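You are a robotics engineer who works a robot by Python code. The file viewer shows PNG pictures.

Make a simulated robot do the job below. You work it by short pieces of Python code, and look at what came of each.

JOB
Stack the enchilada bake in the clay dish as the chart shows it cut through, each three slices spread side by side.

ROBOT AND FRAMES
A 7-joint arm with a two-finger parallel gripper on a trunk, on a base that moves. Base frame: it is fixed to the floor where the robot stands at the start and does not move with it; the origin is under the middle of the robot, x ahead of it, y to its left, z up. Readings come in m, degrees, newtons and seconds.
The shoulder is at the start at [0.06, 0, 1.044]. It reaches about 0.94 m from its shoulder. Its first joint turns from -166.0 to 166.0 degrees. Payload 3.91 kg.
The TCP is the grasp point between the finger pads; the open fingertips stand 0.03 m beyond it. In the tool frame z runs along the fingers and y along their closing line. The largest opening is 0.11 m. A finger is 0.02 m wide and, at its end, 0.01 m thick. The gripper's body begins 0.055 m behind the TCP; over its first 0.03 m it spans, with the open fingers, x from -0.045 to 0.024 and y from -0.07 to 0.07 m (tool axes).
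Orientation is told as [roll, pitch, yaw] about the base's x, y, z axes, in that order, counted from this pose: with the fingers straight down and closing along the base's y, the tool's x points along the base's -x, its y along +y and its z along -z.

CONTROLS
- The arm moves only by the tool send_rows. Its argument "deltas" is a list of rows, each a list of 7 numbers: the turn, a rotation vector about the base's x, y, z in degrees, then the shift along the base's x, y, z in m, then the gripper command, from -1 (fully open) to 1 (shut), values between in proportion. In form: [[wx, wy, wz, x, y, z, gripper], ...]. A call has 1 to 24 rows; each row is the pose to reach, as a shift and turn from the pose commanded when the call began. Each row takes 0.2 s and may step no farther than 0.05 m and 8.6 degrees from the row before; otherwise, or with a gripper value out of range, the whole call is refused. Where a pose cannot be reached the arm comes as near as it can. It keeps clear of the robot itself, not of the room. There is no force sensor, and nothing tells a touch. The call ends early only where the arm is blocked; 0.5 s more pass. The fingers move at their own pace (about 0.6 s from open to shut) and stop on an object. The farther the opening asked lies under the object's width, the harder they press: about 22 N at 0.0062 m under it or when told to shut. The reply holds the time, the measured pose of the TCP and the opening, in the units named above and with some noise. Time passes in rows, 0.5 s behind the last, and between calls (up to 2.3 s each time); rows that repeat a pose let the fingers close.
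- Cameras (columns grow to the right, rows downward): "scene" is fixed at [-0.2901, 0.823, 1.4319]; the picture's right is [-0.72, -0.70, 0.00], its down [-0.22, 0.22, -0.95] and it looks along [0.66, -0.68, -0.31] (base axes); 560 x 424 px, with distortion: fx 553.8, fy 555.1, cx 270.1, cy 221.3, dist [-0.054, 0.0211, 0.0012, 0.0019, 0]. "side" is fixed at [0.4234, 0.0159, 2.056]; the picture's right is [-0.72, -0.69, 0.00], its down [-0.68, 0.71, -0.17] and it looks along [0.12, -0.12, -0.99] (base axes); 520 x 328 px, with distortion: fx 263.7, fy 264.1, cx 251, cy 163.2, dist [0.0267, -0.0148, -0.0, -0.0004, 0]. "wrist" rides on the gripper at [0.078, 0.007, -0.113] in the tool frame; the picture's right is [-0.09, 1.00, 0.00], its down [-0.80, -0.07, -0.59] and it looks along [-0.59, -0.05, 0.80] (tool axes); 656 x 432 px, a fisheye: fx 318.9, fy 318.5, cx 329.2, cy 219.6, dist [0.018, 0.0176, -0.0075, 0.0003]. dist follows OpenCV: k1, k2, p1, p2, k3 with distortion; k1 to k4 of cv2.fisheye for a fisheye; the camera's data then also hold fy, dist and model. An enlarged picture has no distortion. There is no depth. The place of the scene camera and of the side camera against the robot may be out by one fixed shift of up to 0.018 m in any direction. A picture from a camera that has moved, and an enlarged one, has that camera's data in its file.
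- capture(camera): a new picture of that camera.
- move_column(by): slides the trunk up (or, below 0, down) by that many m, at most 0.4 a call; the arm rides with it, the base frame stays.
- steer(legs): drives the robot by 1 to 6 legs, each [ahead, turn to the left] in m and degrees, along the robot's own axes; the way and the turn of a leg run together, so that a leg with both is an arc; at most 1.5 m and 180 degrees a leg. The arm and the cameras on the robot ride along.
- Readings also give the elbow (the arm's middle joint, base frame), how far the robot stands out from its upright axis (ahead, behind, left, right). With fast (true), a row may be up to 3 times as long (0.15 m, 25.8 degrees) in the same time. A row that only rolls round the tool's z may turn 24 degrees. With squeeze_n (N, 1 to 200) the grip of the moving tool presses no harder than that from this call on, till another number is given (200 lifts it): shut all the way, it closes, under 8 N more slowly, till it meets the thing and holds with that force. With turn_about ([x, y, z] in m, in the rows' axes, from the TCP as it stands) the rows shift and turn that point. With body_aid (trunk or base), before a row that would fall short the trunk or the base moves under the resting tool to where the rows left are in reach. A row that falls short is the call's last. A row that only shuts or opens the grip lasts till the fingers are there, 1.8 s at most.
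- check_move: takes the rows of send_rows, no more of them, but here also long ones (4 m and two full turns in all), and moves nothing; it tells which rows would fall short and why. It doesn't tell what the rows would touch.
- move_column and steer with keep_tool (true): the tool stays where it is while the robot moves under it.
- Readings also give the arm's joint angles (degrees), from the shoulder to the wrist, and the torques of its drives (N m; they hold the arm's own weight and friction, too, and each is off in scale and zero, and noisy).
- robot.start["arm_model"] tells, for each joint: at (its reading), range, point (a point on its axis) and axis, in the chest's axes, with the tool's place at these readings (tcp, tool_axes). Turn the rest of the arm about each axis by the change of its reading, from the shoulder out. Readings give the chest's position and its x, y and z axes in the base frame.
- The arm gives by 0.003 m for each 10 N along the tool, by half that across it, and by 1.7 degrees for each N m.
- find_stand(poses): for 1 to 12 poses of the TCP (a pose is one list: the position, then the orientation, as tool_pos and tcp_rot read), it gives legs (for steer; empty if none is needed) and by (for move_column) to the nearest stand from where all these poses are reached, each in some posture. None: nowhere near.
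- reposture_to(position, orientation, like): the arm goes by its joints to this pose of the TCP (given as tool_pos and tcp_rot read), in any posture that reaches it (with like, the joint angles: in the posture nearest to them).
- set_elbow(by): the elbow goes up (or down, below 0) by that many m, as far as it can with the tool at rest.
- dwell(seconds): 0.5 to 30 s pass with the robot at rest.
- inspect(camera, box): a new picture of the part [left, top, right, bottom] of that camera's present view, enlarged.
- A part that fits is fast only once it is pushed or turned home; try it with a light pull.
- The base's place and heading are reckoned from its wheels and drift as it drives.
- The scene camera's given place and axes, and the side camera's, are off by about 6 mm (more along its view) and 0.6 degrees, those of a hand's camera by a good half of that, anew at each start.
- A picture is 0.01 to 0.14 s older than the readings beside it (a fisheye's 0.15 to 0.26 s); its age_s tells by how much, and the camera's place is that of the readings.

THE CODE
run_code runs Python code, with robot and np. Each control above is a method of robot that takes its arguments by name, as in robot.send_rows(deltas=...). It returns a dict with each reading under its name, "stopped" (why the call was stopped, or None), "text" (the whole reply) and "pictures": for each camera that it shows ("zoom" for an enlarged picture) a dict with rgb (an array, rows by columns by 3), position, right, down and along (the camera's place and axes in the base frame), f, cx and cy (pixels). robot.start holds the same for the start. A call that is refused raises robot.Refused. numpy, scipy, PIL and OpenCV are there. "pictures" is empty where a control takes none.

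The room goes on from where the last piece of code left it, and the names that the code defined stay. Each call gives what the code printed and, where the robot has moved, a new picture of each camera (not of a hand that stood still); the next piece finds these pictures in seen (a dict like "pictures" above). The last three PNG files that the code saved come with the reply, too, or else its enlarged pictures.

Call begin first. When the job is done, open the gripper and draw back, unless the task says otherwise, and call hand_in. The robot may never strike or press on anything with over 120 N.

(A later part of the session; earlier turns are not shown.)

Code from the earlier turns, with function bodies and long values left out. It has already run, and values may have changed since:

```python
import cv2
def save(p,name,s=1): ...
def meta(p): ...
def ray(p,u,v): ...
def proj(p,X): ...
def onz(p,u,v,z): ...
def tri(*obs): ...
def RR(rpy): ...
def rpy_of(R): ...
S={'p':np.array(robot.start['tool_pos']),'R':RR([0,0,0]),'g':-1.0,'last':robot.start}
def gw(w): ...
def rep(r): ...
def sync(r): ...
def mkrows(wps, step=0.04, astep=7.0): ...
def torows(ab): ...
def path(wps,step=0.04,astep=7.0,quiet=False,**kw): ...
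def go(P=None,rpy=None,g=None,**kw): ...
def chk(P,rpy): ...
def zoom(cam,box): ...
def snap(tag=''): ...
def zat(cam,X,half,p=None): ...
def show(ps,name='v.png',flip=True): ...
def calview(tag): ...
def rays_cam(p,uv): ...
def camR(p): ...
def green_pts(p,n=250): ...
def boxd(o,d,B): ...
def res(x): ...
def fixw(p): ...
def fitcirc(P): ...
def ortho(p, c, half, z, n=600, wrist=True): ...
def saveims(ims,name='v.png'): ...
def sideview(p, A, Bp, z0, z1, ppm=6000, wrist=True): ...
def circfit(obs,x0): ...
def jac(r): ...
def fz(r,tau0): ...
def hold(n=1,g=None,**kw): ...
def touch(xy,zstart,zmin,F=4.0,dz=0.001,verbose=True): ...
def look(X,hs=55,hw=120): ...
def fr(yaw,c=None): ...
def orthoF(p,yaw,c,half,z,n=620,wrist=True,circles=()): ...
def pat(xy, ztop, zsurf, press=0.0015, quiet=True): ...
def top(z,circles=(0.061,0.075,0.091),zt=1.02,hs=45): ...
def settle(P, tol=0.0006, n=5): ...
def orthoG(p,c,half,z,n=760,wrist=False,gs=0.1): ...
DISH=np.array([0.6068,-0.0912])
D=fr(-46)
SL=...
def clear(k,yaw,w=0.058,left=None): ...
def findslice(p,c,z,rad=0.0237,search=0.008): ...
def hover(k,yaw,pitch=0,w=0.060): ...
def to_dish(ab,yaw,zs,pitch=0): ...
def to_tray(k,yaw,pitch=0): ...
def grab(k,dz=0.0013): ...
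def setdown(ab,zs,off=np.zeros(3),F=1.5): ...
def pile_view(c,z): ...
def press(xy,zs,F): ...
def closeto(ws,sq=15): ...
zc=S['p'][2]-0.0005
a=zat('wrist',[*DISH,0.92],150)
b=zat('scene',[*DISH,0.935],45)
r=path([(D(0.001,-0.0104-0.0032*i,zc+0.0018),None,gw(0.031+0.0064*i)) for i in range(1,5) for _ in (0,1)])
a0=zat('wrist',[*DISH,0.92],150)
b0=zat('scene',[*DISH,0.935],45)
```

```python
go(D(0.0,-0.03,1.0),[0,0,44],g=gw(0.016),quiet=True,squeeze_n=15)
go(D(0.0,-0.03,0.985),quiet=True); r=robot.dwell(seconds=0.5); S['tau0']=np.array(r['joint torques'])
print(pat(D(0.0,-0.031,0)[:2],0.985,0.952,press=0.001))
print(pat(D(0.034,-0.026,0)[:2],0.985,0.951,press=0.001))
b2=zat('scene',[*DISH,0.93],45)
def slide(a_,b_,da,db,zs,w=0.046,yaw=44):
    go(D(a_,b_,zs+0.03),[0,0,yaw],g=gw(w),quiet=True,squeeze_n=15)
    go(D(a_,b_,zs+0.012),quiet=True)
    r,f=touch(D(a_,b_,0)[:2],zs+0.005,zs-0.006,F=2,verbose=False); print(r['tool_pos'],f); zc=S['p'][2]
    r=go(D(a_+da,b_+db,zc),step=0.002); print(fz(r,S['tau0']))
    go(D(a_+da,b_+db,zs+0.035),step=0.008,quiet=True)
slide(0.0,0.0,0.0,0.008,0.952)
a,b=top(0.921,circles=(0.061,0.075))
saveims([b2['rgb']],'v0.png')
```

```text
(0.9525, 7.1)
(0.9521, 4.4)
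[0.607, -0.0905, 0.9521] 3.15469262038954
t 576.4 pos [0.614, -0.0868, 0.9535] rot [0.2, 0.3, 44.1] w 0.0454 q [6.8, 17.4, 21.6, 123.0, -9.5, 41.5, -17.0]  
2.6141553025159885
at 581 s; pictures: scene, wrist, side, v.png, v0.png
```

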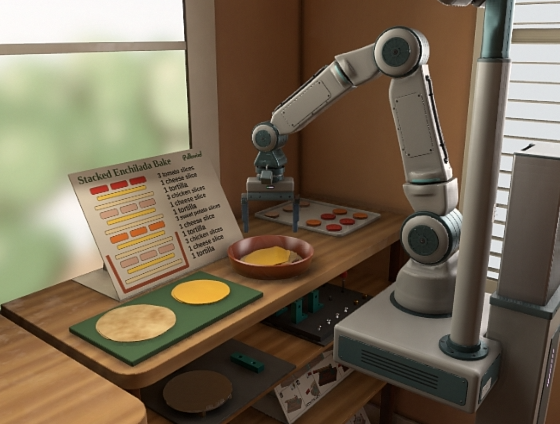

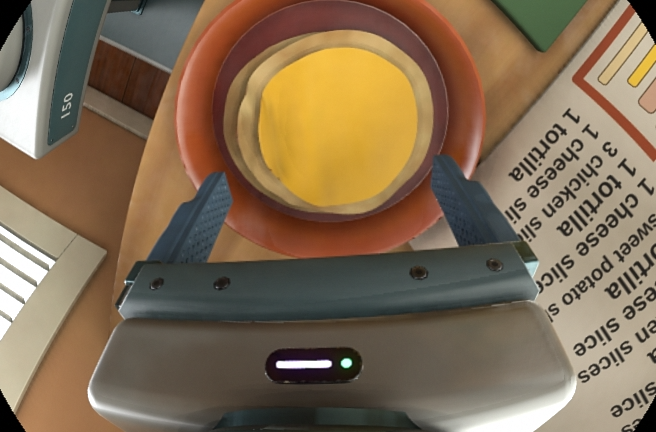

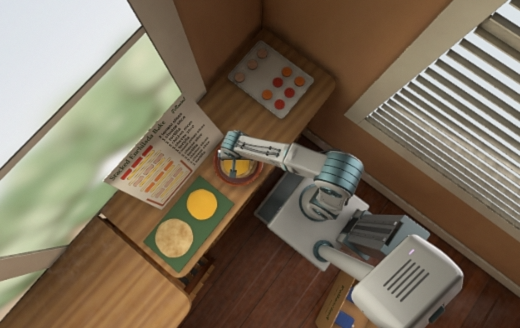

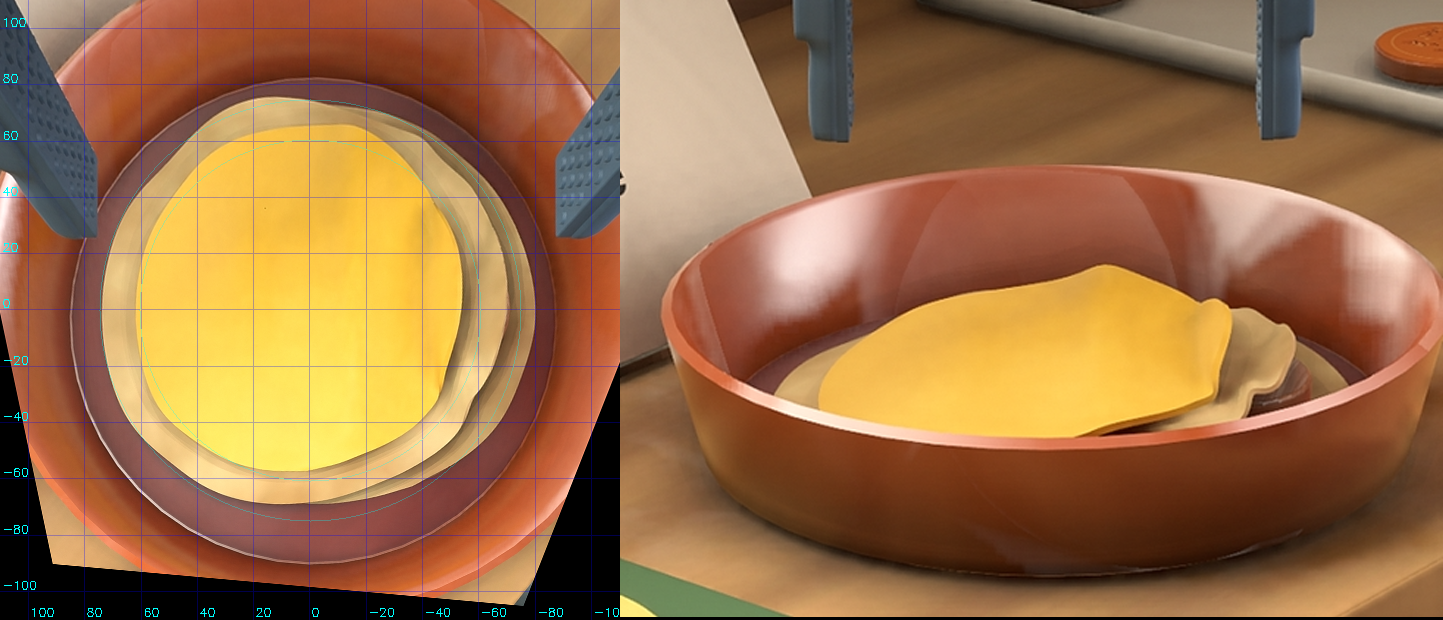

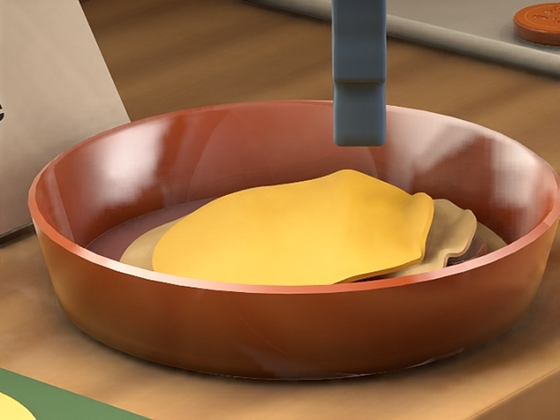

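```python
go(D(-0.002,-0.036,0.985),[0,0,-46],g=gw(0.016),quiet=True,squeeze_n=15); hold(2); r=robot.dwell(seconds=0.5); S['tau0']=np.array(r['joint torques'])
print(pat(D(-0.002,-0.036,0)[:2],0.985,0.9525,press=0.001))
b2=zat('scene',[*DISH,0.93],45)
a,b=top(0.921,circles=(0.061,0.075))
saveims([b2['rgb']],'v0.png')
```

```text
(0.9518, 5.3)
at 589 s; pictures: scene, wrist, side, v.png, v0.png
```

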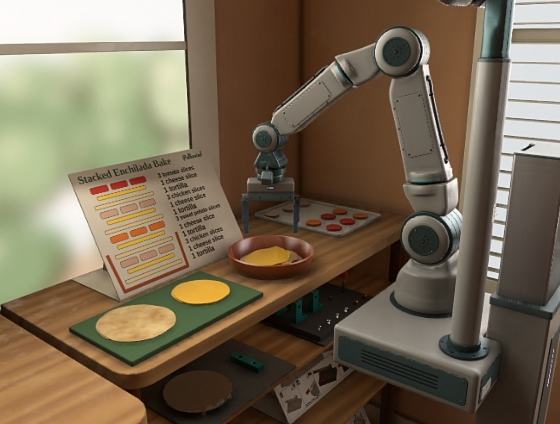

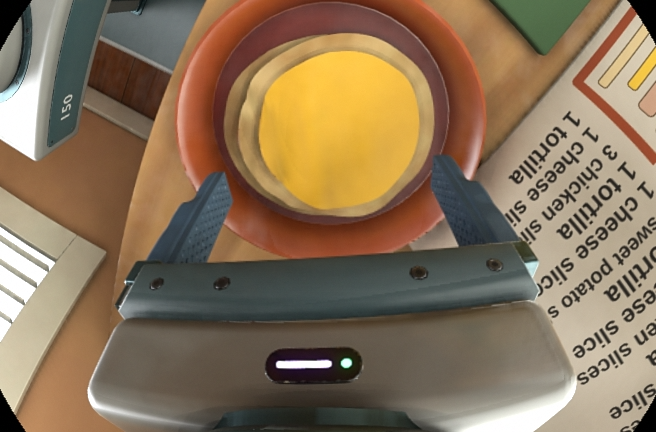

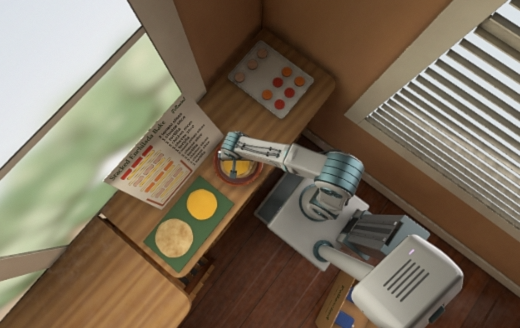

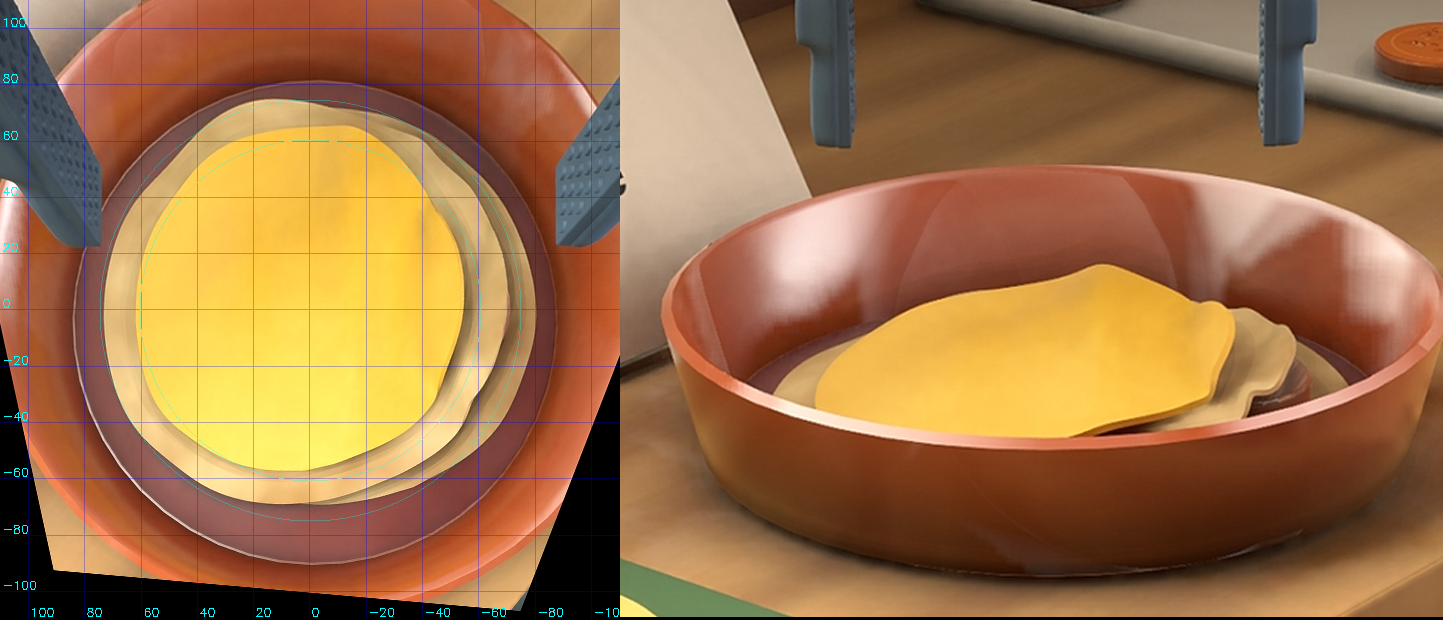

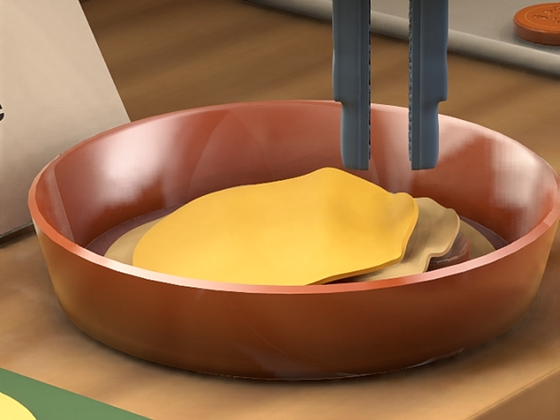

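```python
V=[]
z,vis=to_tray('s1',-55); V.append(vis); e=grab('s1'); del SL['s1']
ab=(-0.025,0.015); off=to_dish(ab,-70,0.952); setdown(ab,0.952)
z,vis=to_tray('s2',-55); V.append(vis); e=grab('s2'); del SL['s2']
ab=(0.030,0.014); off=to_dish(ab,-16,0.952); setdown(ab,0.952)
_=top(0.929,circles=(0.061,0.075),zt=1.03); saveims(V,'v0.png')
```

```text
s1 found [ 0.7339 -0.4106] shift [0.  1.2] score 0.060
s1 grip err [ 0.7 -0.6 -0.2] w 0.0461
set down at [0.5999, -0.0645, 0.9523] f 2.5 w 0.0461
 release at [0.5997, -0.0647, 0.9546]
s2 found [ 0.7465 -0.5607] shift [ 0.  -2.4] score 0.060
s2 grip err [-1.4 -0.5  0.2] w 0.0456
set down at [0.637, -0.103, 0.9585] f 1.5 w 0.0456
 release at [0.6372, -0.1035, 0.958]
at 639 s; pictures: scene, wrist, side, v.png, v0.png
```

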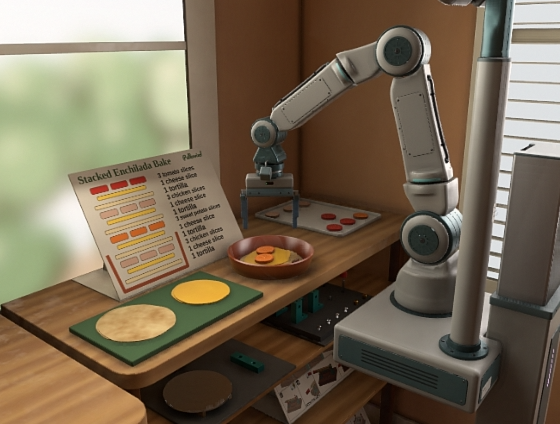

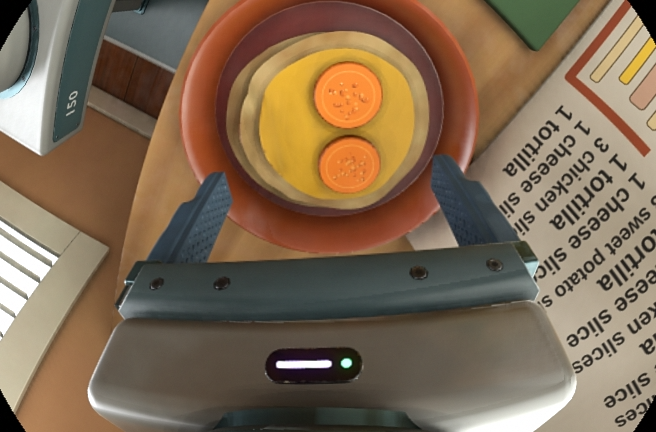

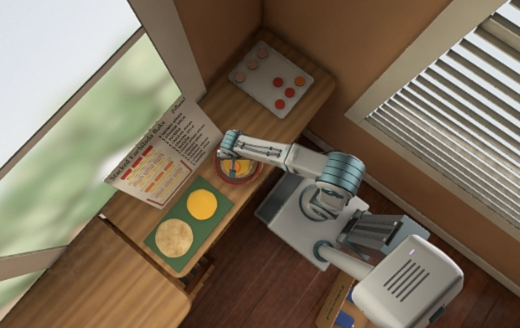

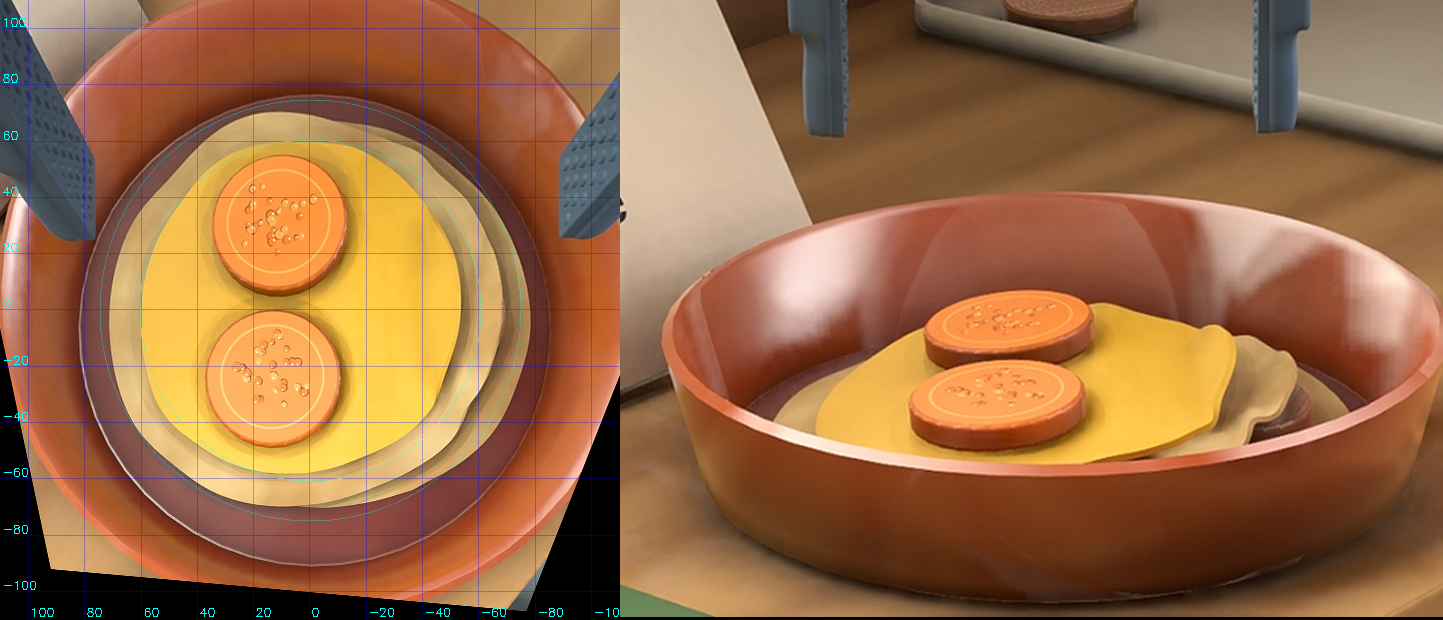

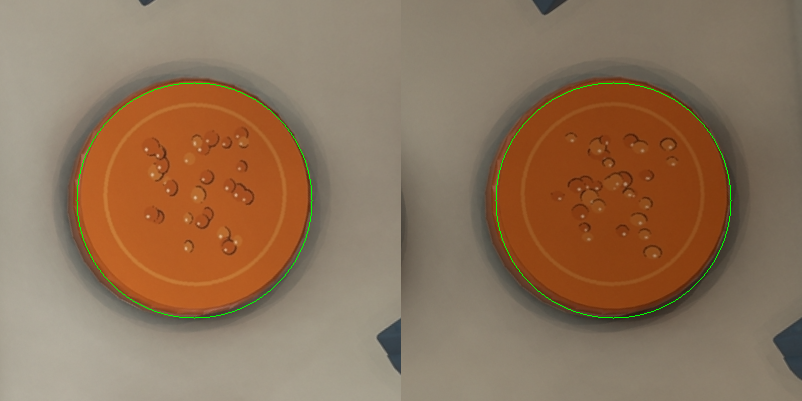

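```python
z,vis=to_tray('s3',-45); e=grab('s3'); del SL['s3']
ab=(0.002,-0.033); off=to_dish(ab,40,0.953); setdown(ab,0.953,F=2.8)
_=top(0.929,circles=(0.061,0.075),zt=1.03)
```

```text
s3 found [ 0.6704 -0.5675] shift [-0.8 -2.4] score 0.060
s3 grip err [-0.3 -0.4 -0.1] w 0.0452
set down at [0.584, -0.1157, 0.9527] f 4.1 w 0.0454
 release at [0.583, -0.116, 0.9529]
at 674 s; pictures: scene, wrist, side, v.png
```

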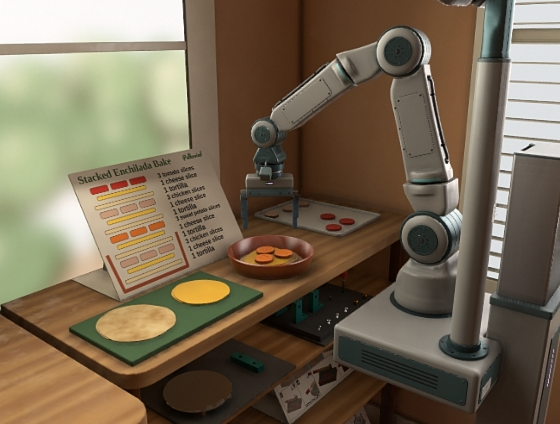

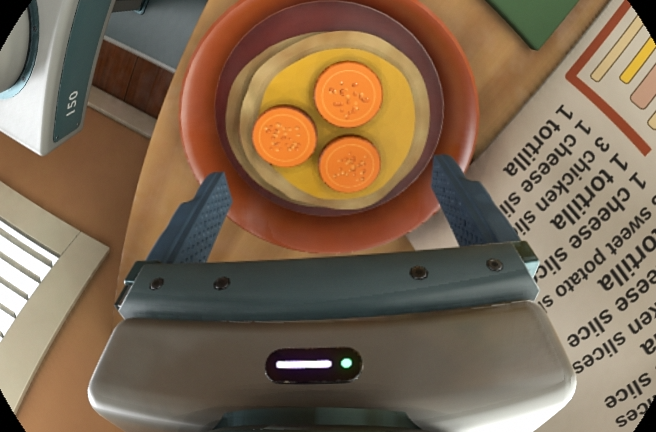

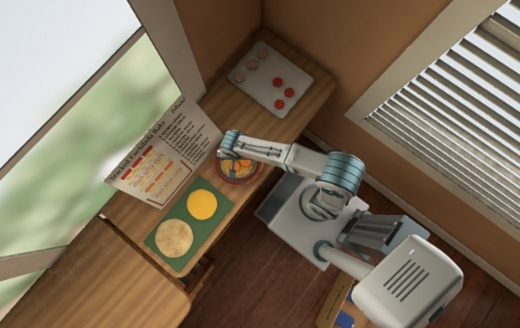

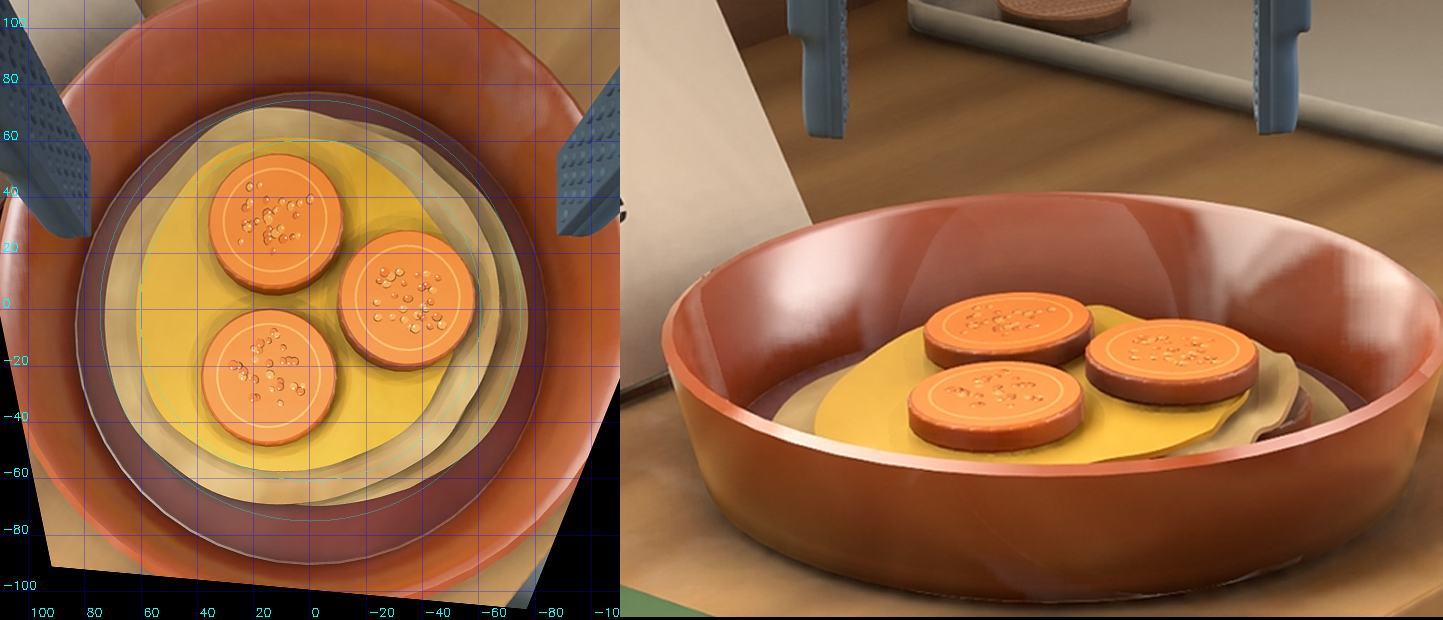

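```python
go([0.57,0.1,1.05],[0,0,0],quiet=True)
a=pile_view([0.582,0.147],0.916); oc=orthoF(a,0,[0.582,0.147],0.1,0.9165,circles=(0.061,))
a=pile_view([0.566,0.32],0.916); ot=orthoF(a,0,[0.566,0.32],0.1,0.9158,circles=(0.075,))
saveims([ot,oc]); rep(S['last'])
```

```text
t 678.9 pos [0.5545, 0.3198, 1.0195] rot [-0.3, -0.1, 0.2] w 0.11 q [-38.0, 43.4, 26.8, 68.7, -19.1, 72.4, 70.2]
at 679 s; pictures: scene, wrist, side, v.png
```

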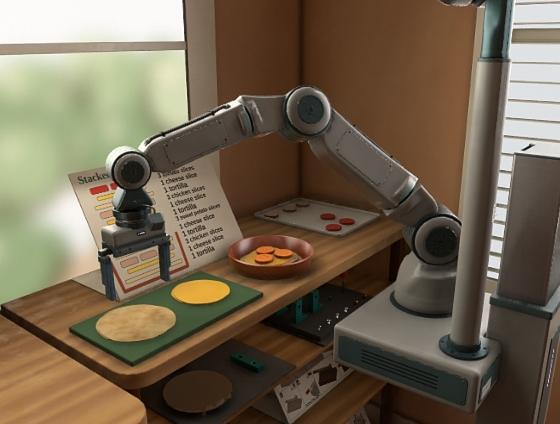

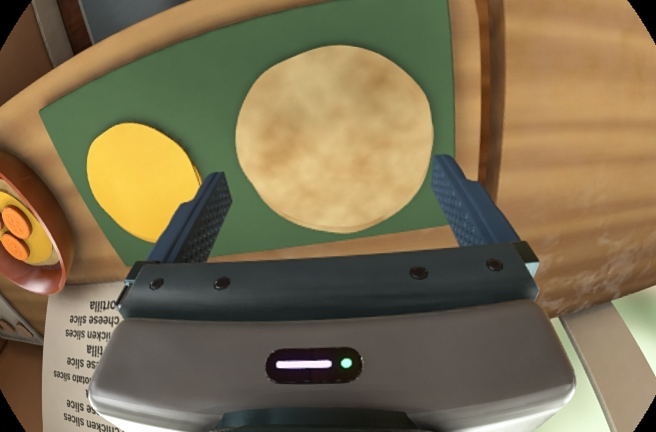

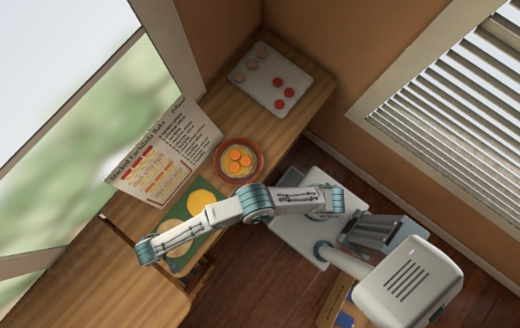

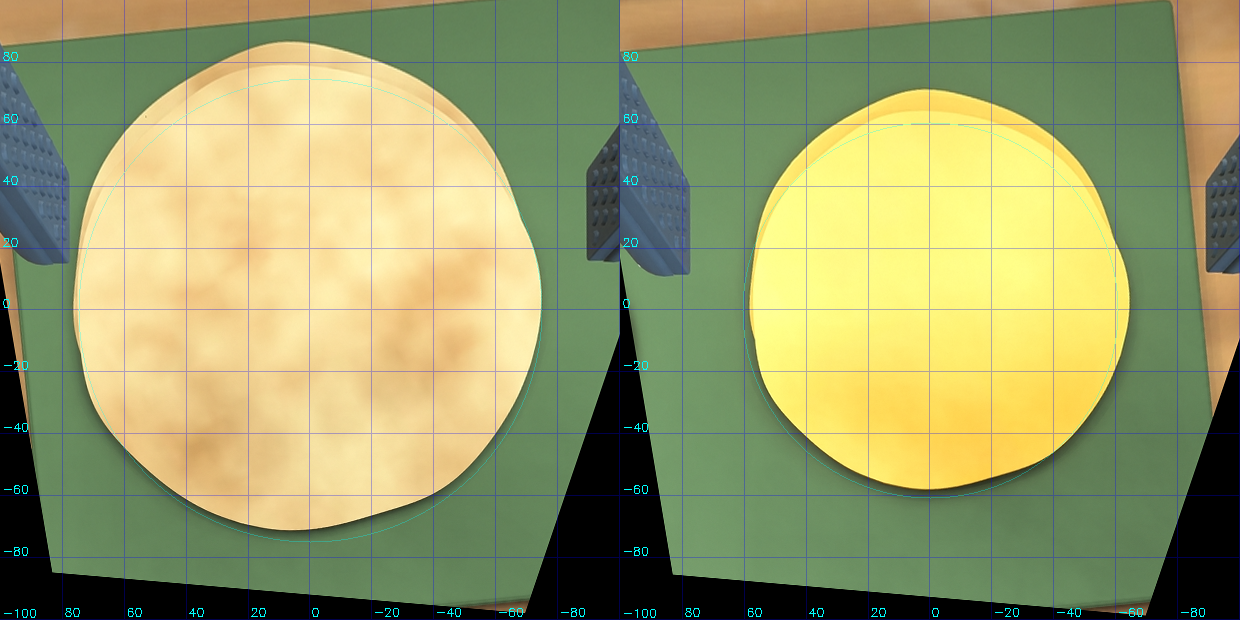

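```python
go([0.570,0.287,0.99],g=gw(0.048),quiet=True,squeeze_n=15)
press([0.570,0.287],0.9458,5)
closeto((0.043,0.038,0.032))
_=look([0.568,0.30,0.925],hs=55,hw=130)
```

```text
pressed [0.5705, 0.2857, 0.9459] [-0.1, -0.1, 0.3] f 6.3
[0.5704, 0.2859, 0.9458] 0.043 f 6.4
[0.5703, 0.2857, 0.9458] 0.0365 f 6.7
[0.5704, 0.2861, 0.9458] 0.0302 f 6.6
at 690 s; pictures: scene, wrist, side, v.png
```

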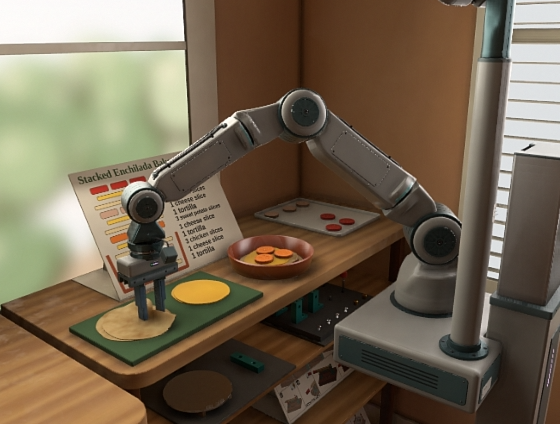

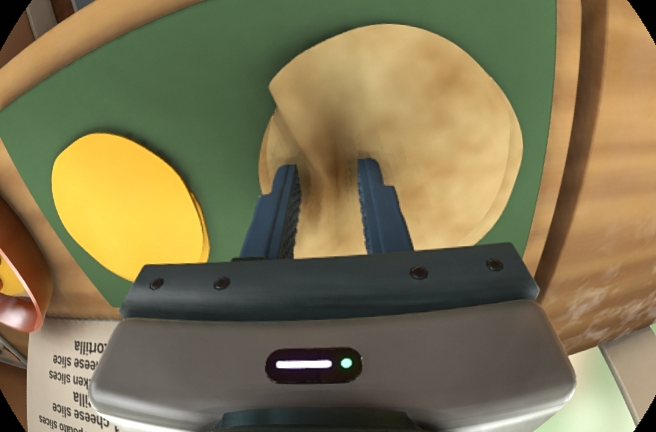

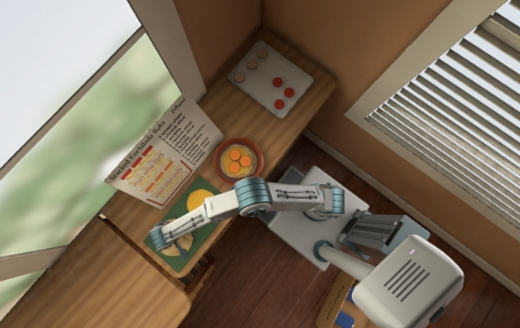

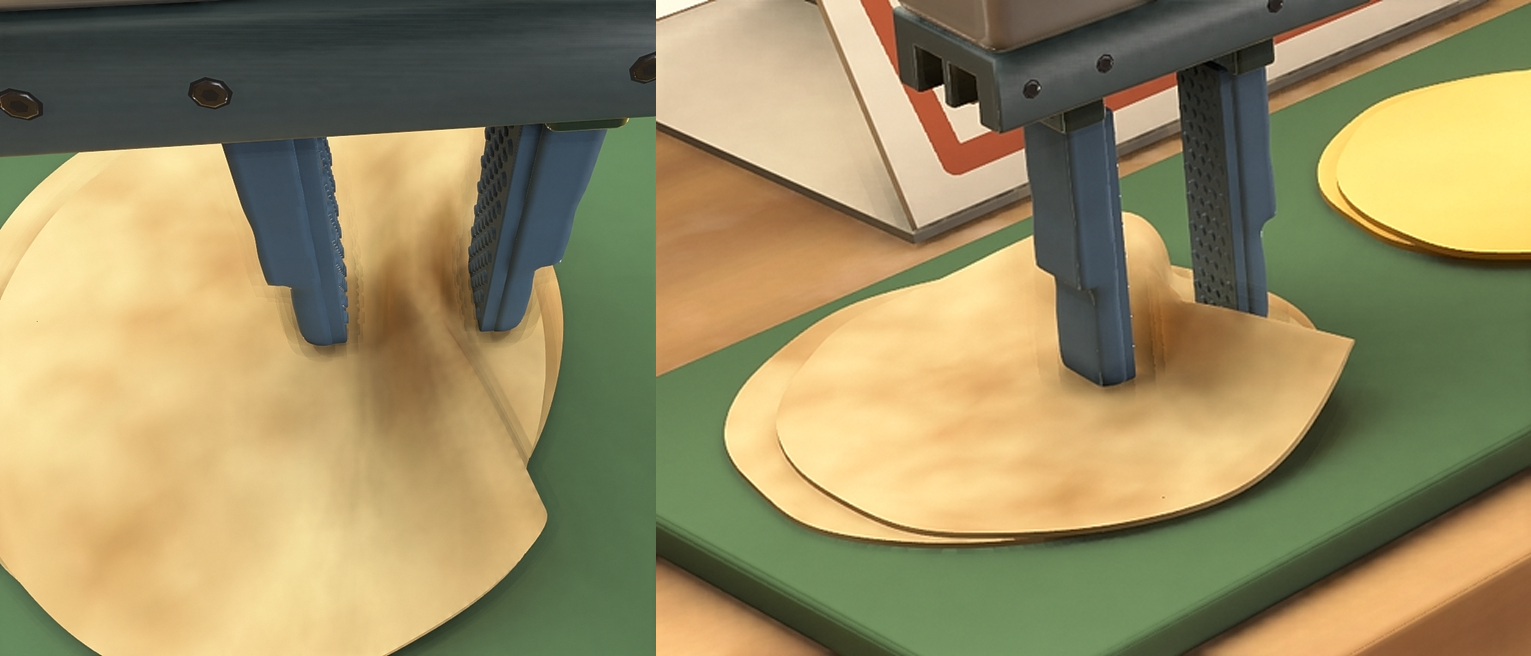

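```python
closeto((0.025,0.018,0.012,0.007))
go(S['p']+[0,0,0.0015],quiet=True)
r=hold(3,gw(0.002),squeeze_n=5); print(r['tool_pos'],r['grip_width'])
r=go([0.570,0.295,0.975],step=0.006)
b0=zat('scene',[0.568,0.30,0.935],55)
path([([0.570,0.315,1.02],None,None,0.012),([0.570,0.315,1.085],None,None,0.015),(D(0.001,0.05,1.085),RR([0,0,-46]),None,0.025),(D(0.001,0.05,1.06),None,None,0.012)])
robot.dwell(seconds=0.5)
_=look([*DISH,0.975],hs=60,hw=130); saveims([b0['rgb']],'v0.png')
```

```text
[0.5703, 0.2859, 0.9458] 0.0243 f 6.5
[0.5703, 0.2858, 0.9458] 0.0175 f 6.5
[0.5697, 0.2861, 0.9456] 0.0115 f 6.9
[0.5695, 0.2858, 0.9456] 0.0062 f 6.4
[0.5694, 0.2859, 0.9458] 0.0036
t 697.7 pos [0.5693, 0.2933, 0.9749] rot [0.0, -0.2, 0.1] w 0.0036 q [-35.4, 43.1, 25.1, 76.5, -19.0, 64.4, 68.6]  
t 704.4 pos [0.6428, -0.0565, 1.0601] rot [0.0, 0.1, -45.7] w 0.0036 q [-4.5, 12.2, 11.4, 108.3, -2.7, 59.8, 68.8]
at 707 s; pictures: scene, wrist, side, v.png, v0.png
```

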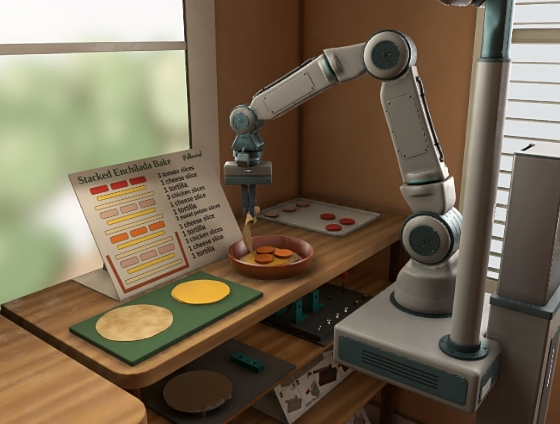

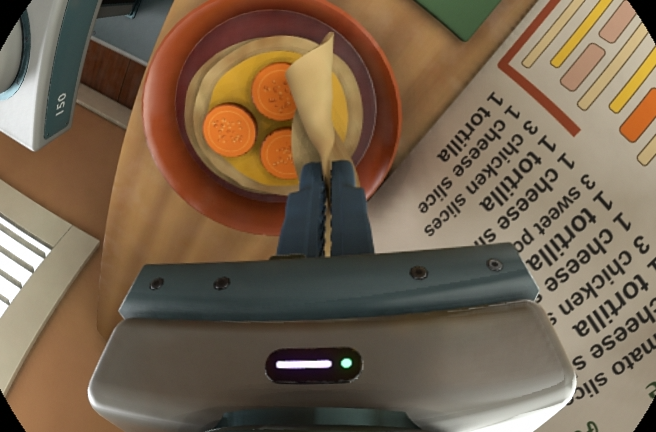

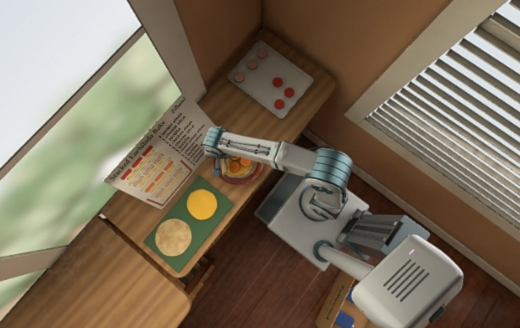

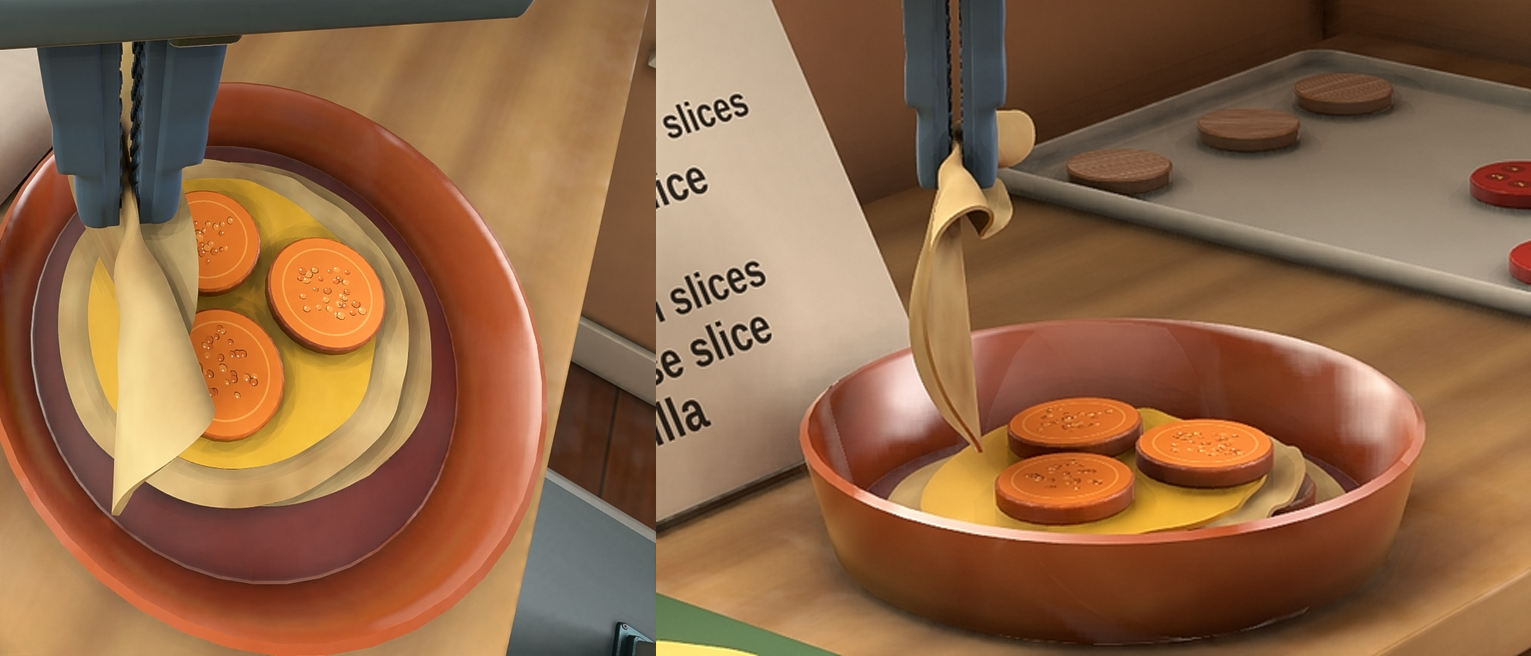

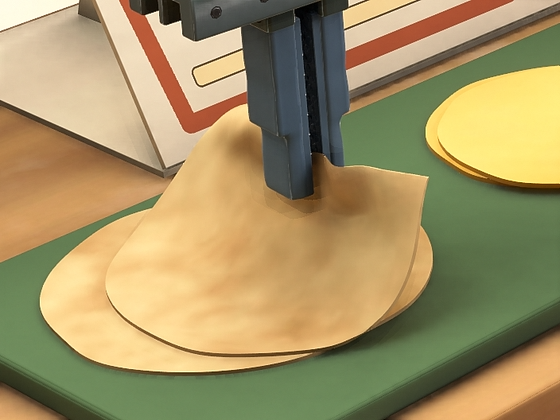

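```python
ims=[]
for t in (0.7,2.0,3.1):
    robot.dwell(seconds=t); ims.append(zat('scene',D(0,0.03,0.975),50)['rgb'])
saveims(ims)
```

```text
at 713 s; pictures: scene, wrist, side, v.png
```

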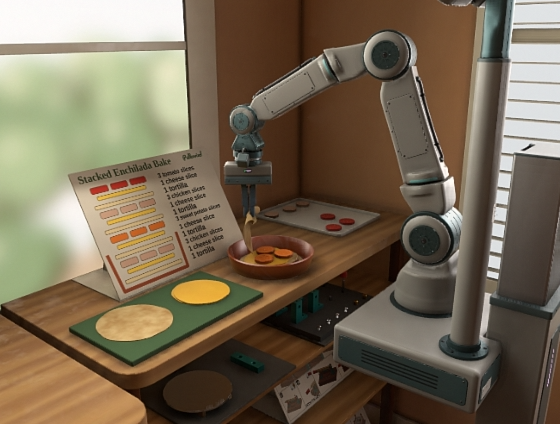

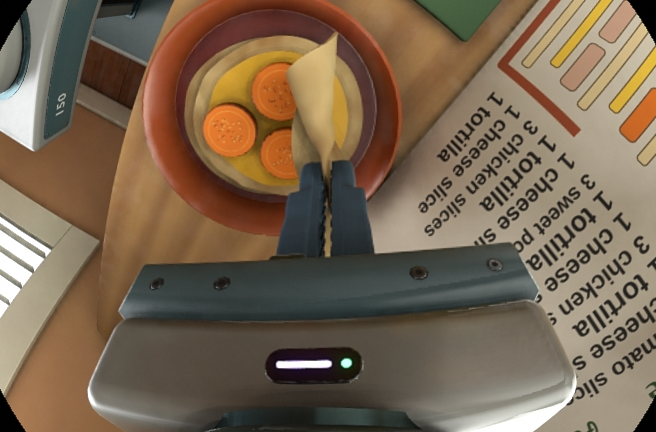

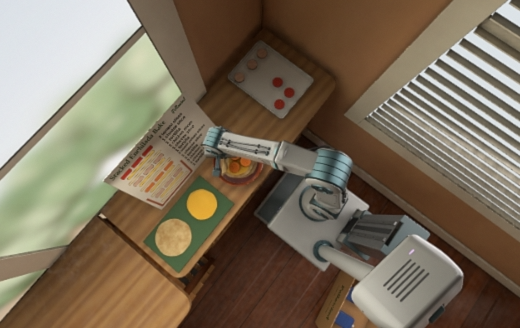

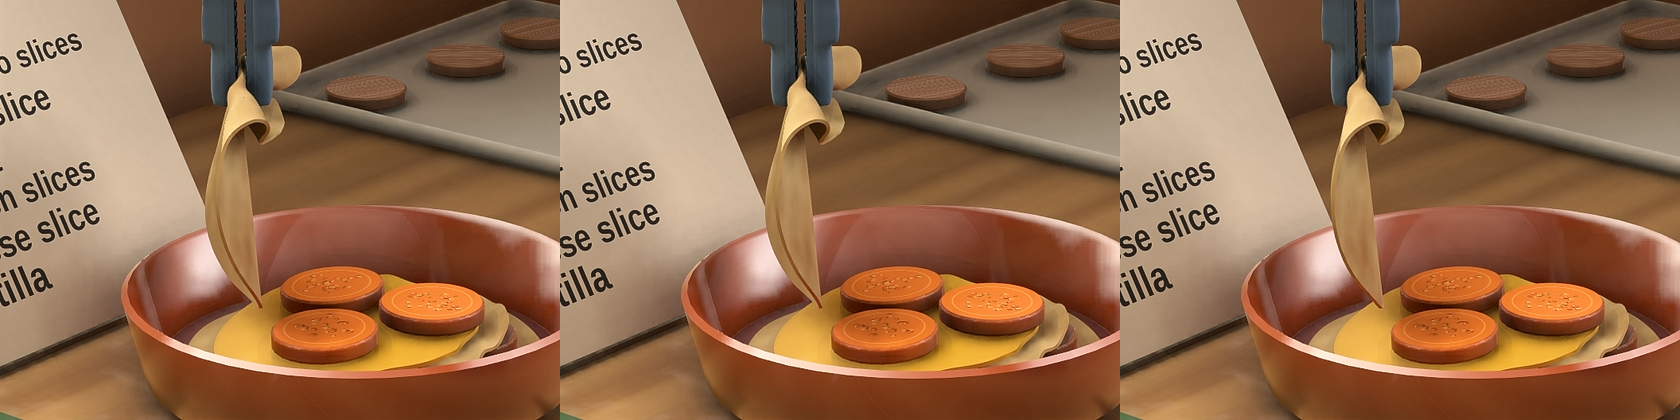

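```python
go(D(0.001,0.045,1.055),[12,0,-46],astep=3,step=0.005)
robot.dwell(seconds=1)
_=look([*DISH,0.975],hs=60,hw=130)
```

```text
t 714.6 pos [0.6404, -0.0611, 1.055] rot [12.0, -0.1, -45.8] w 0.0036 q [-0.9, 6.8, 11.5, 116.9, 5.4, 45.8, 60.6]
at 716 s; pictures: scene, wrist, side, v.png
```

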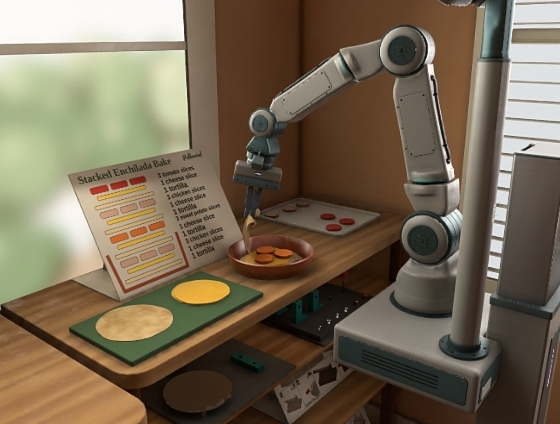

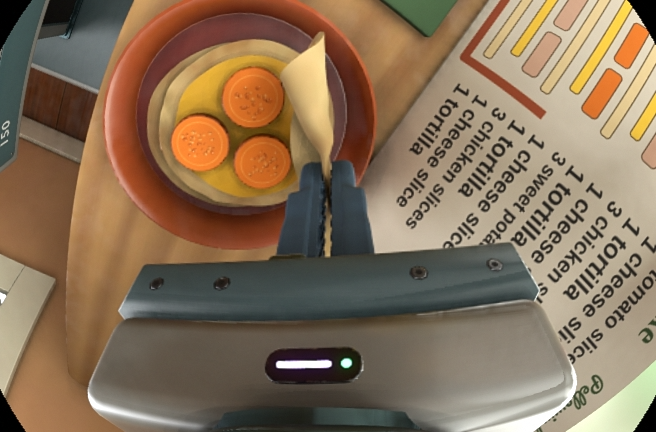

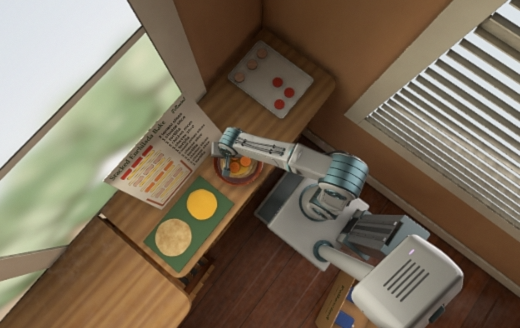

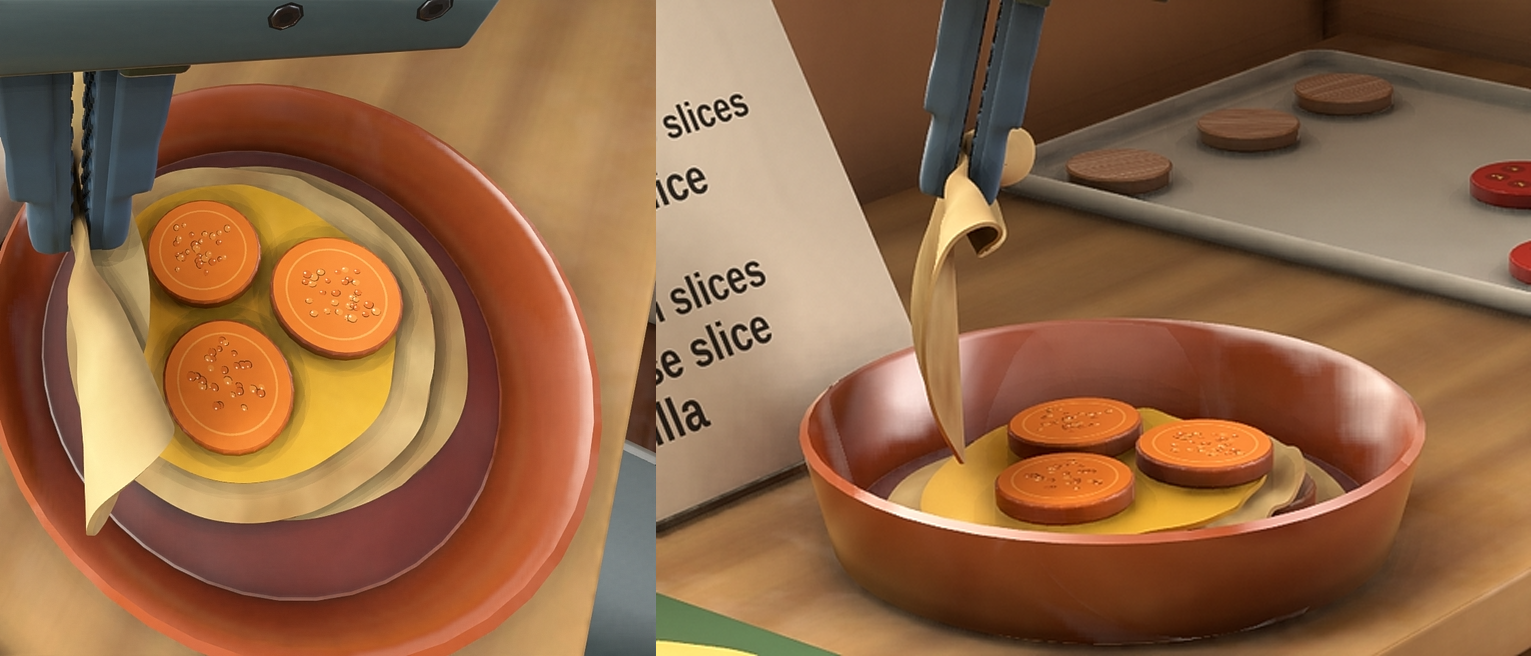

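```python
path([(D(0.001,0.062,1.055),None,None,0.006),(D(0.001,0.062,1.041),None,None,0.005),(D(0.001,0.042,1.034),None,None,0.004),(D(0.001,0.022,1.024),None,None,0.004)])
robot.dwell(seconds=0.5)
_=look([*DISH,0.96],hs=55,hw=130)
```

```text
t 719.6 pos [0.6229, -0.0785, 1.0223] rot [11.9, 0.0, -45.9] w 0.0036 q [0.4, 6.3, 10.9, 123.4, 6.8, 40.0, 57.4]
at 720 s; pictures: scene, wrist, side, v.png
```

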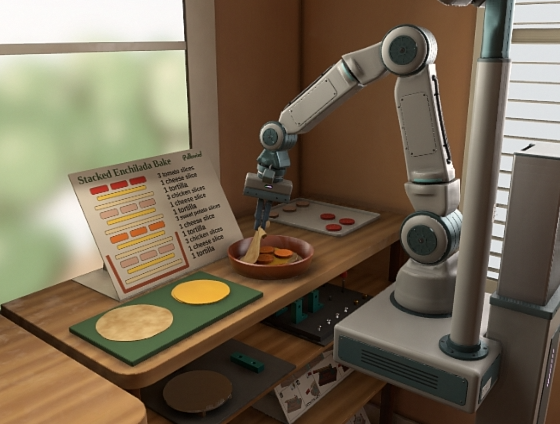

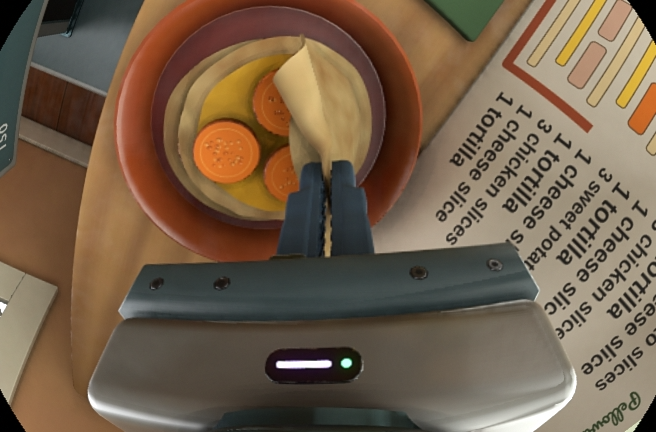

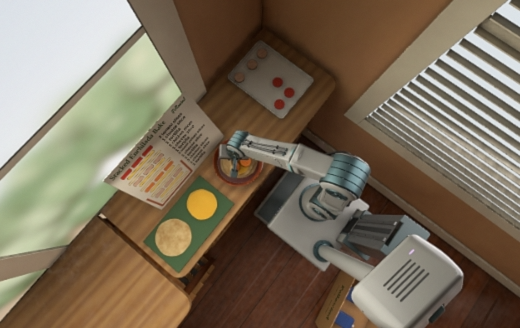

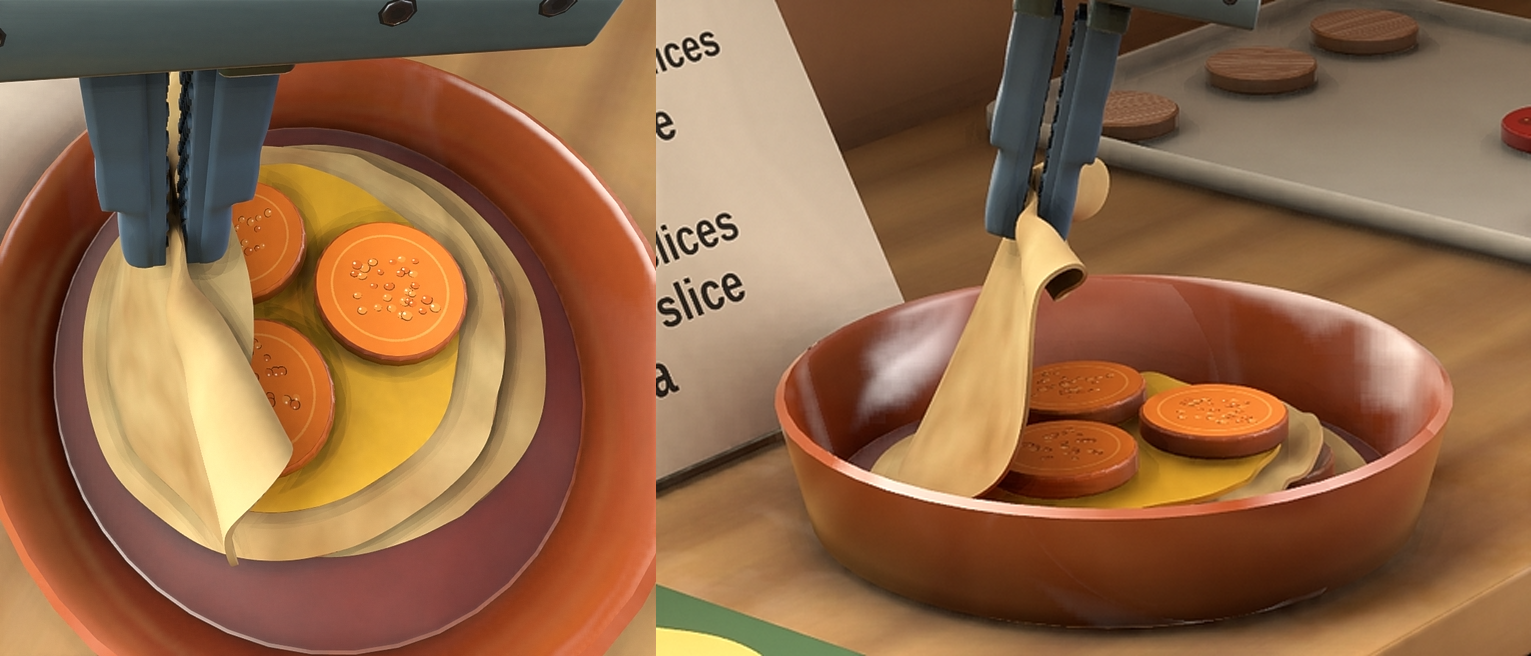

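```python
path([(D(0.001,0.005,1.006),RR([9,0,-46]),None,0.005),(D(0.001,-0.012,0.991),RR([4,0,-46]),None,0.005),(D(0.001,-0.026,0.980),RR([0,0,-46]),None,0.005)])
robot.dwell(seconds=0.5)
a=zat('wrist',[*DISH,0.93],150); b=zat('scene',[*DISH,0.945],45)
saveims([orthoF(a,-46,DISH,0.11,0.92,circles=(0.075,)),cv2.resize(b['rgb'],None,fx=1.47,fy=1.47,interpolation=cv2.INTER_CUBIC)])
```

```text
t 723.4 pos [0.5888, -0.1112, 0.9804] rot [0.1, 0.0, -45.6] w 0.0036 q [-1.3, 9.4, 9.0, 127.1, -2.1, 43.6, 63.4]
at 724 s; pictures: scene, wrist, side, v.png
```

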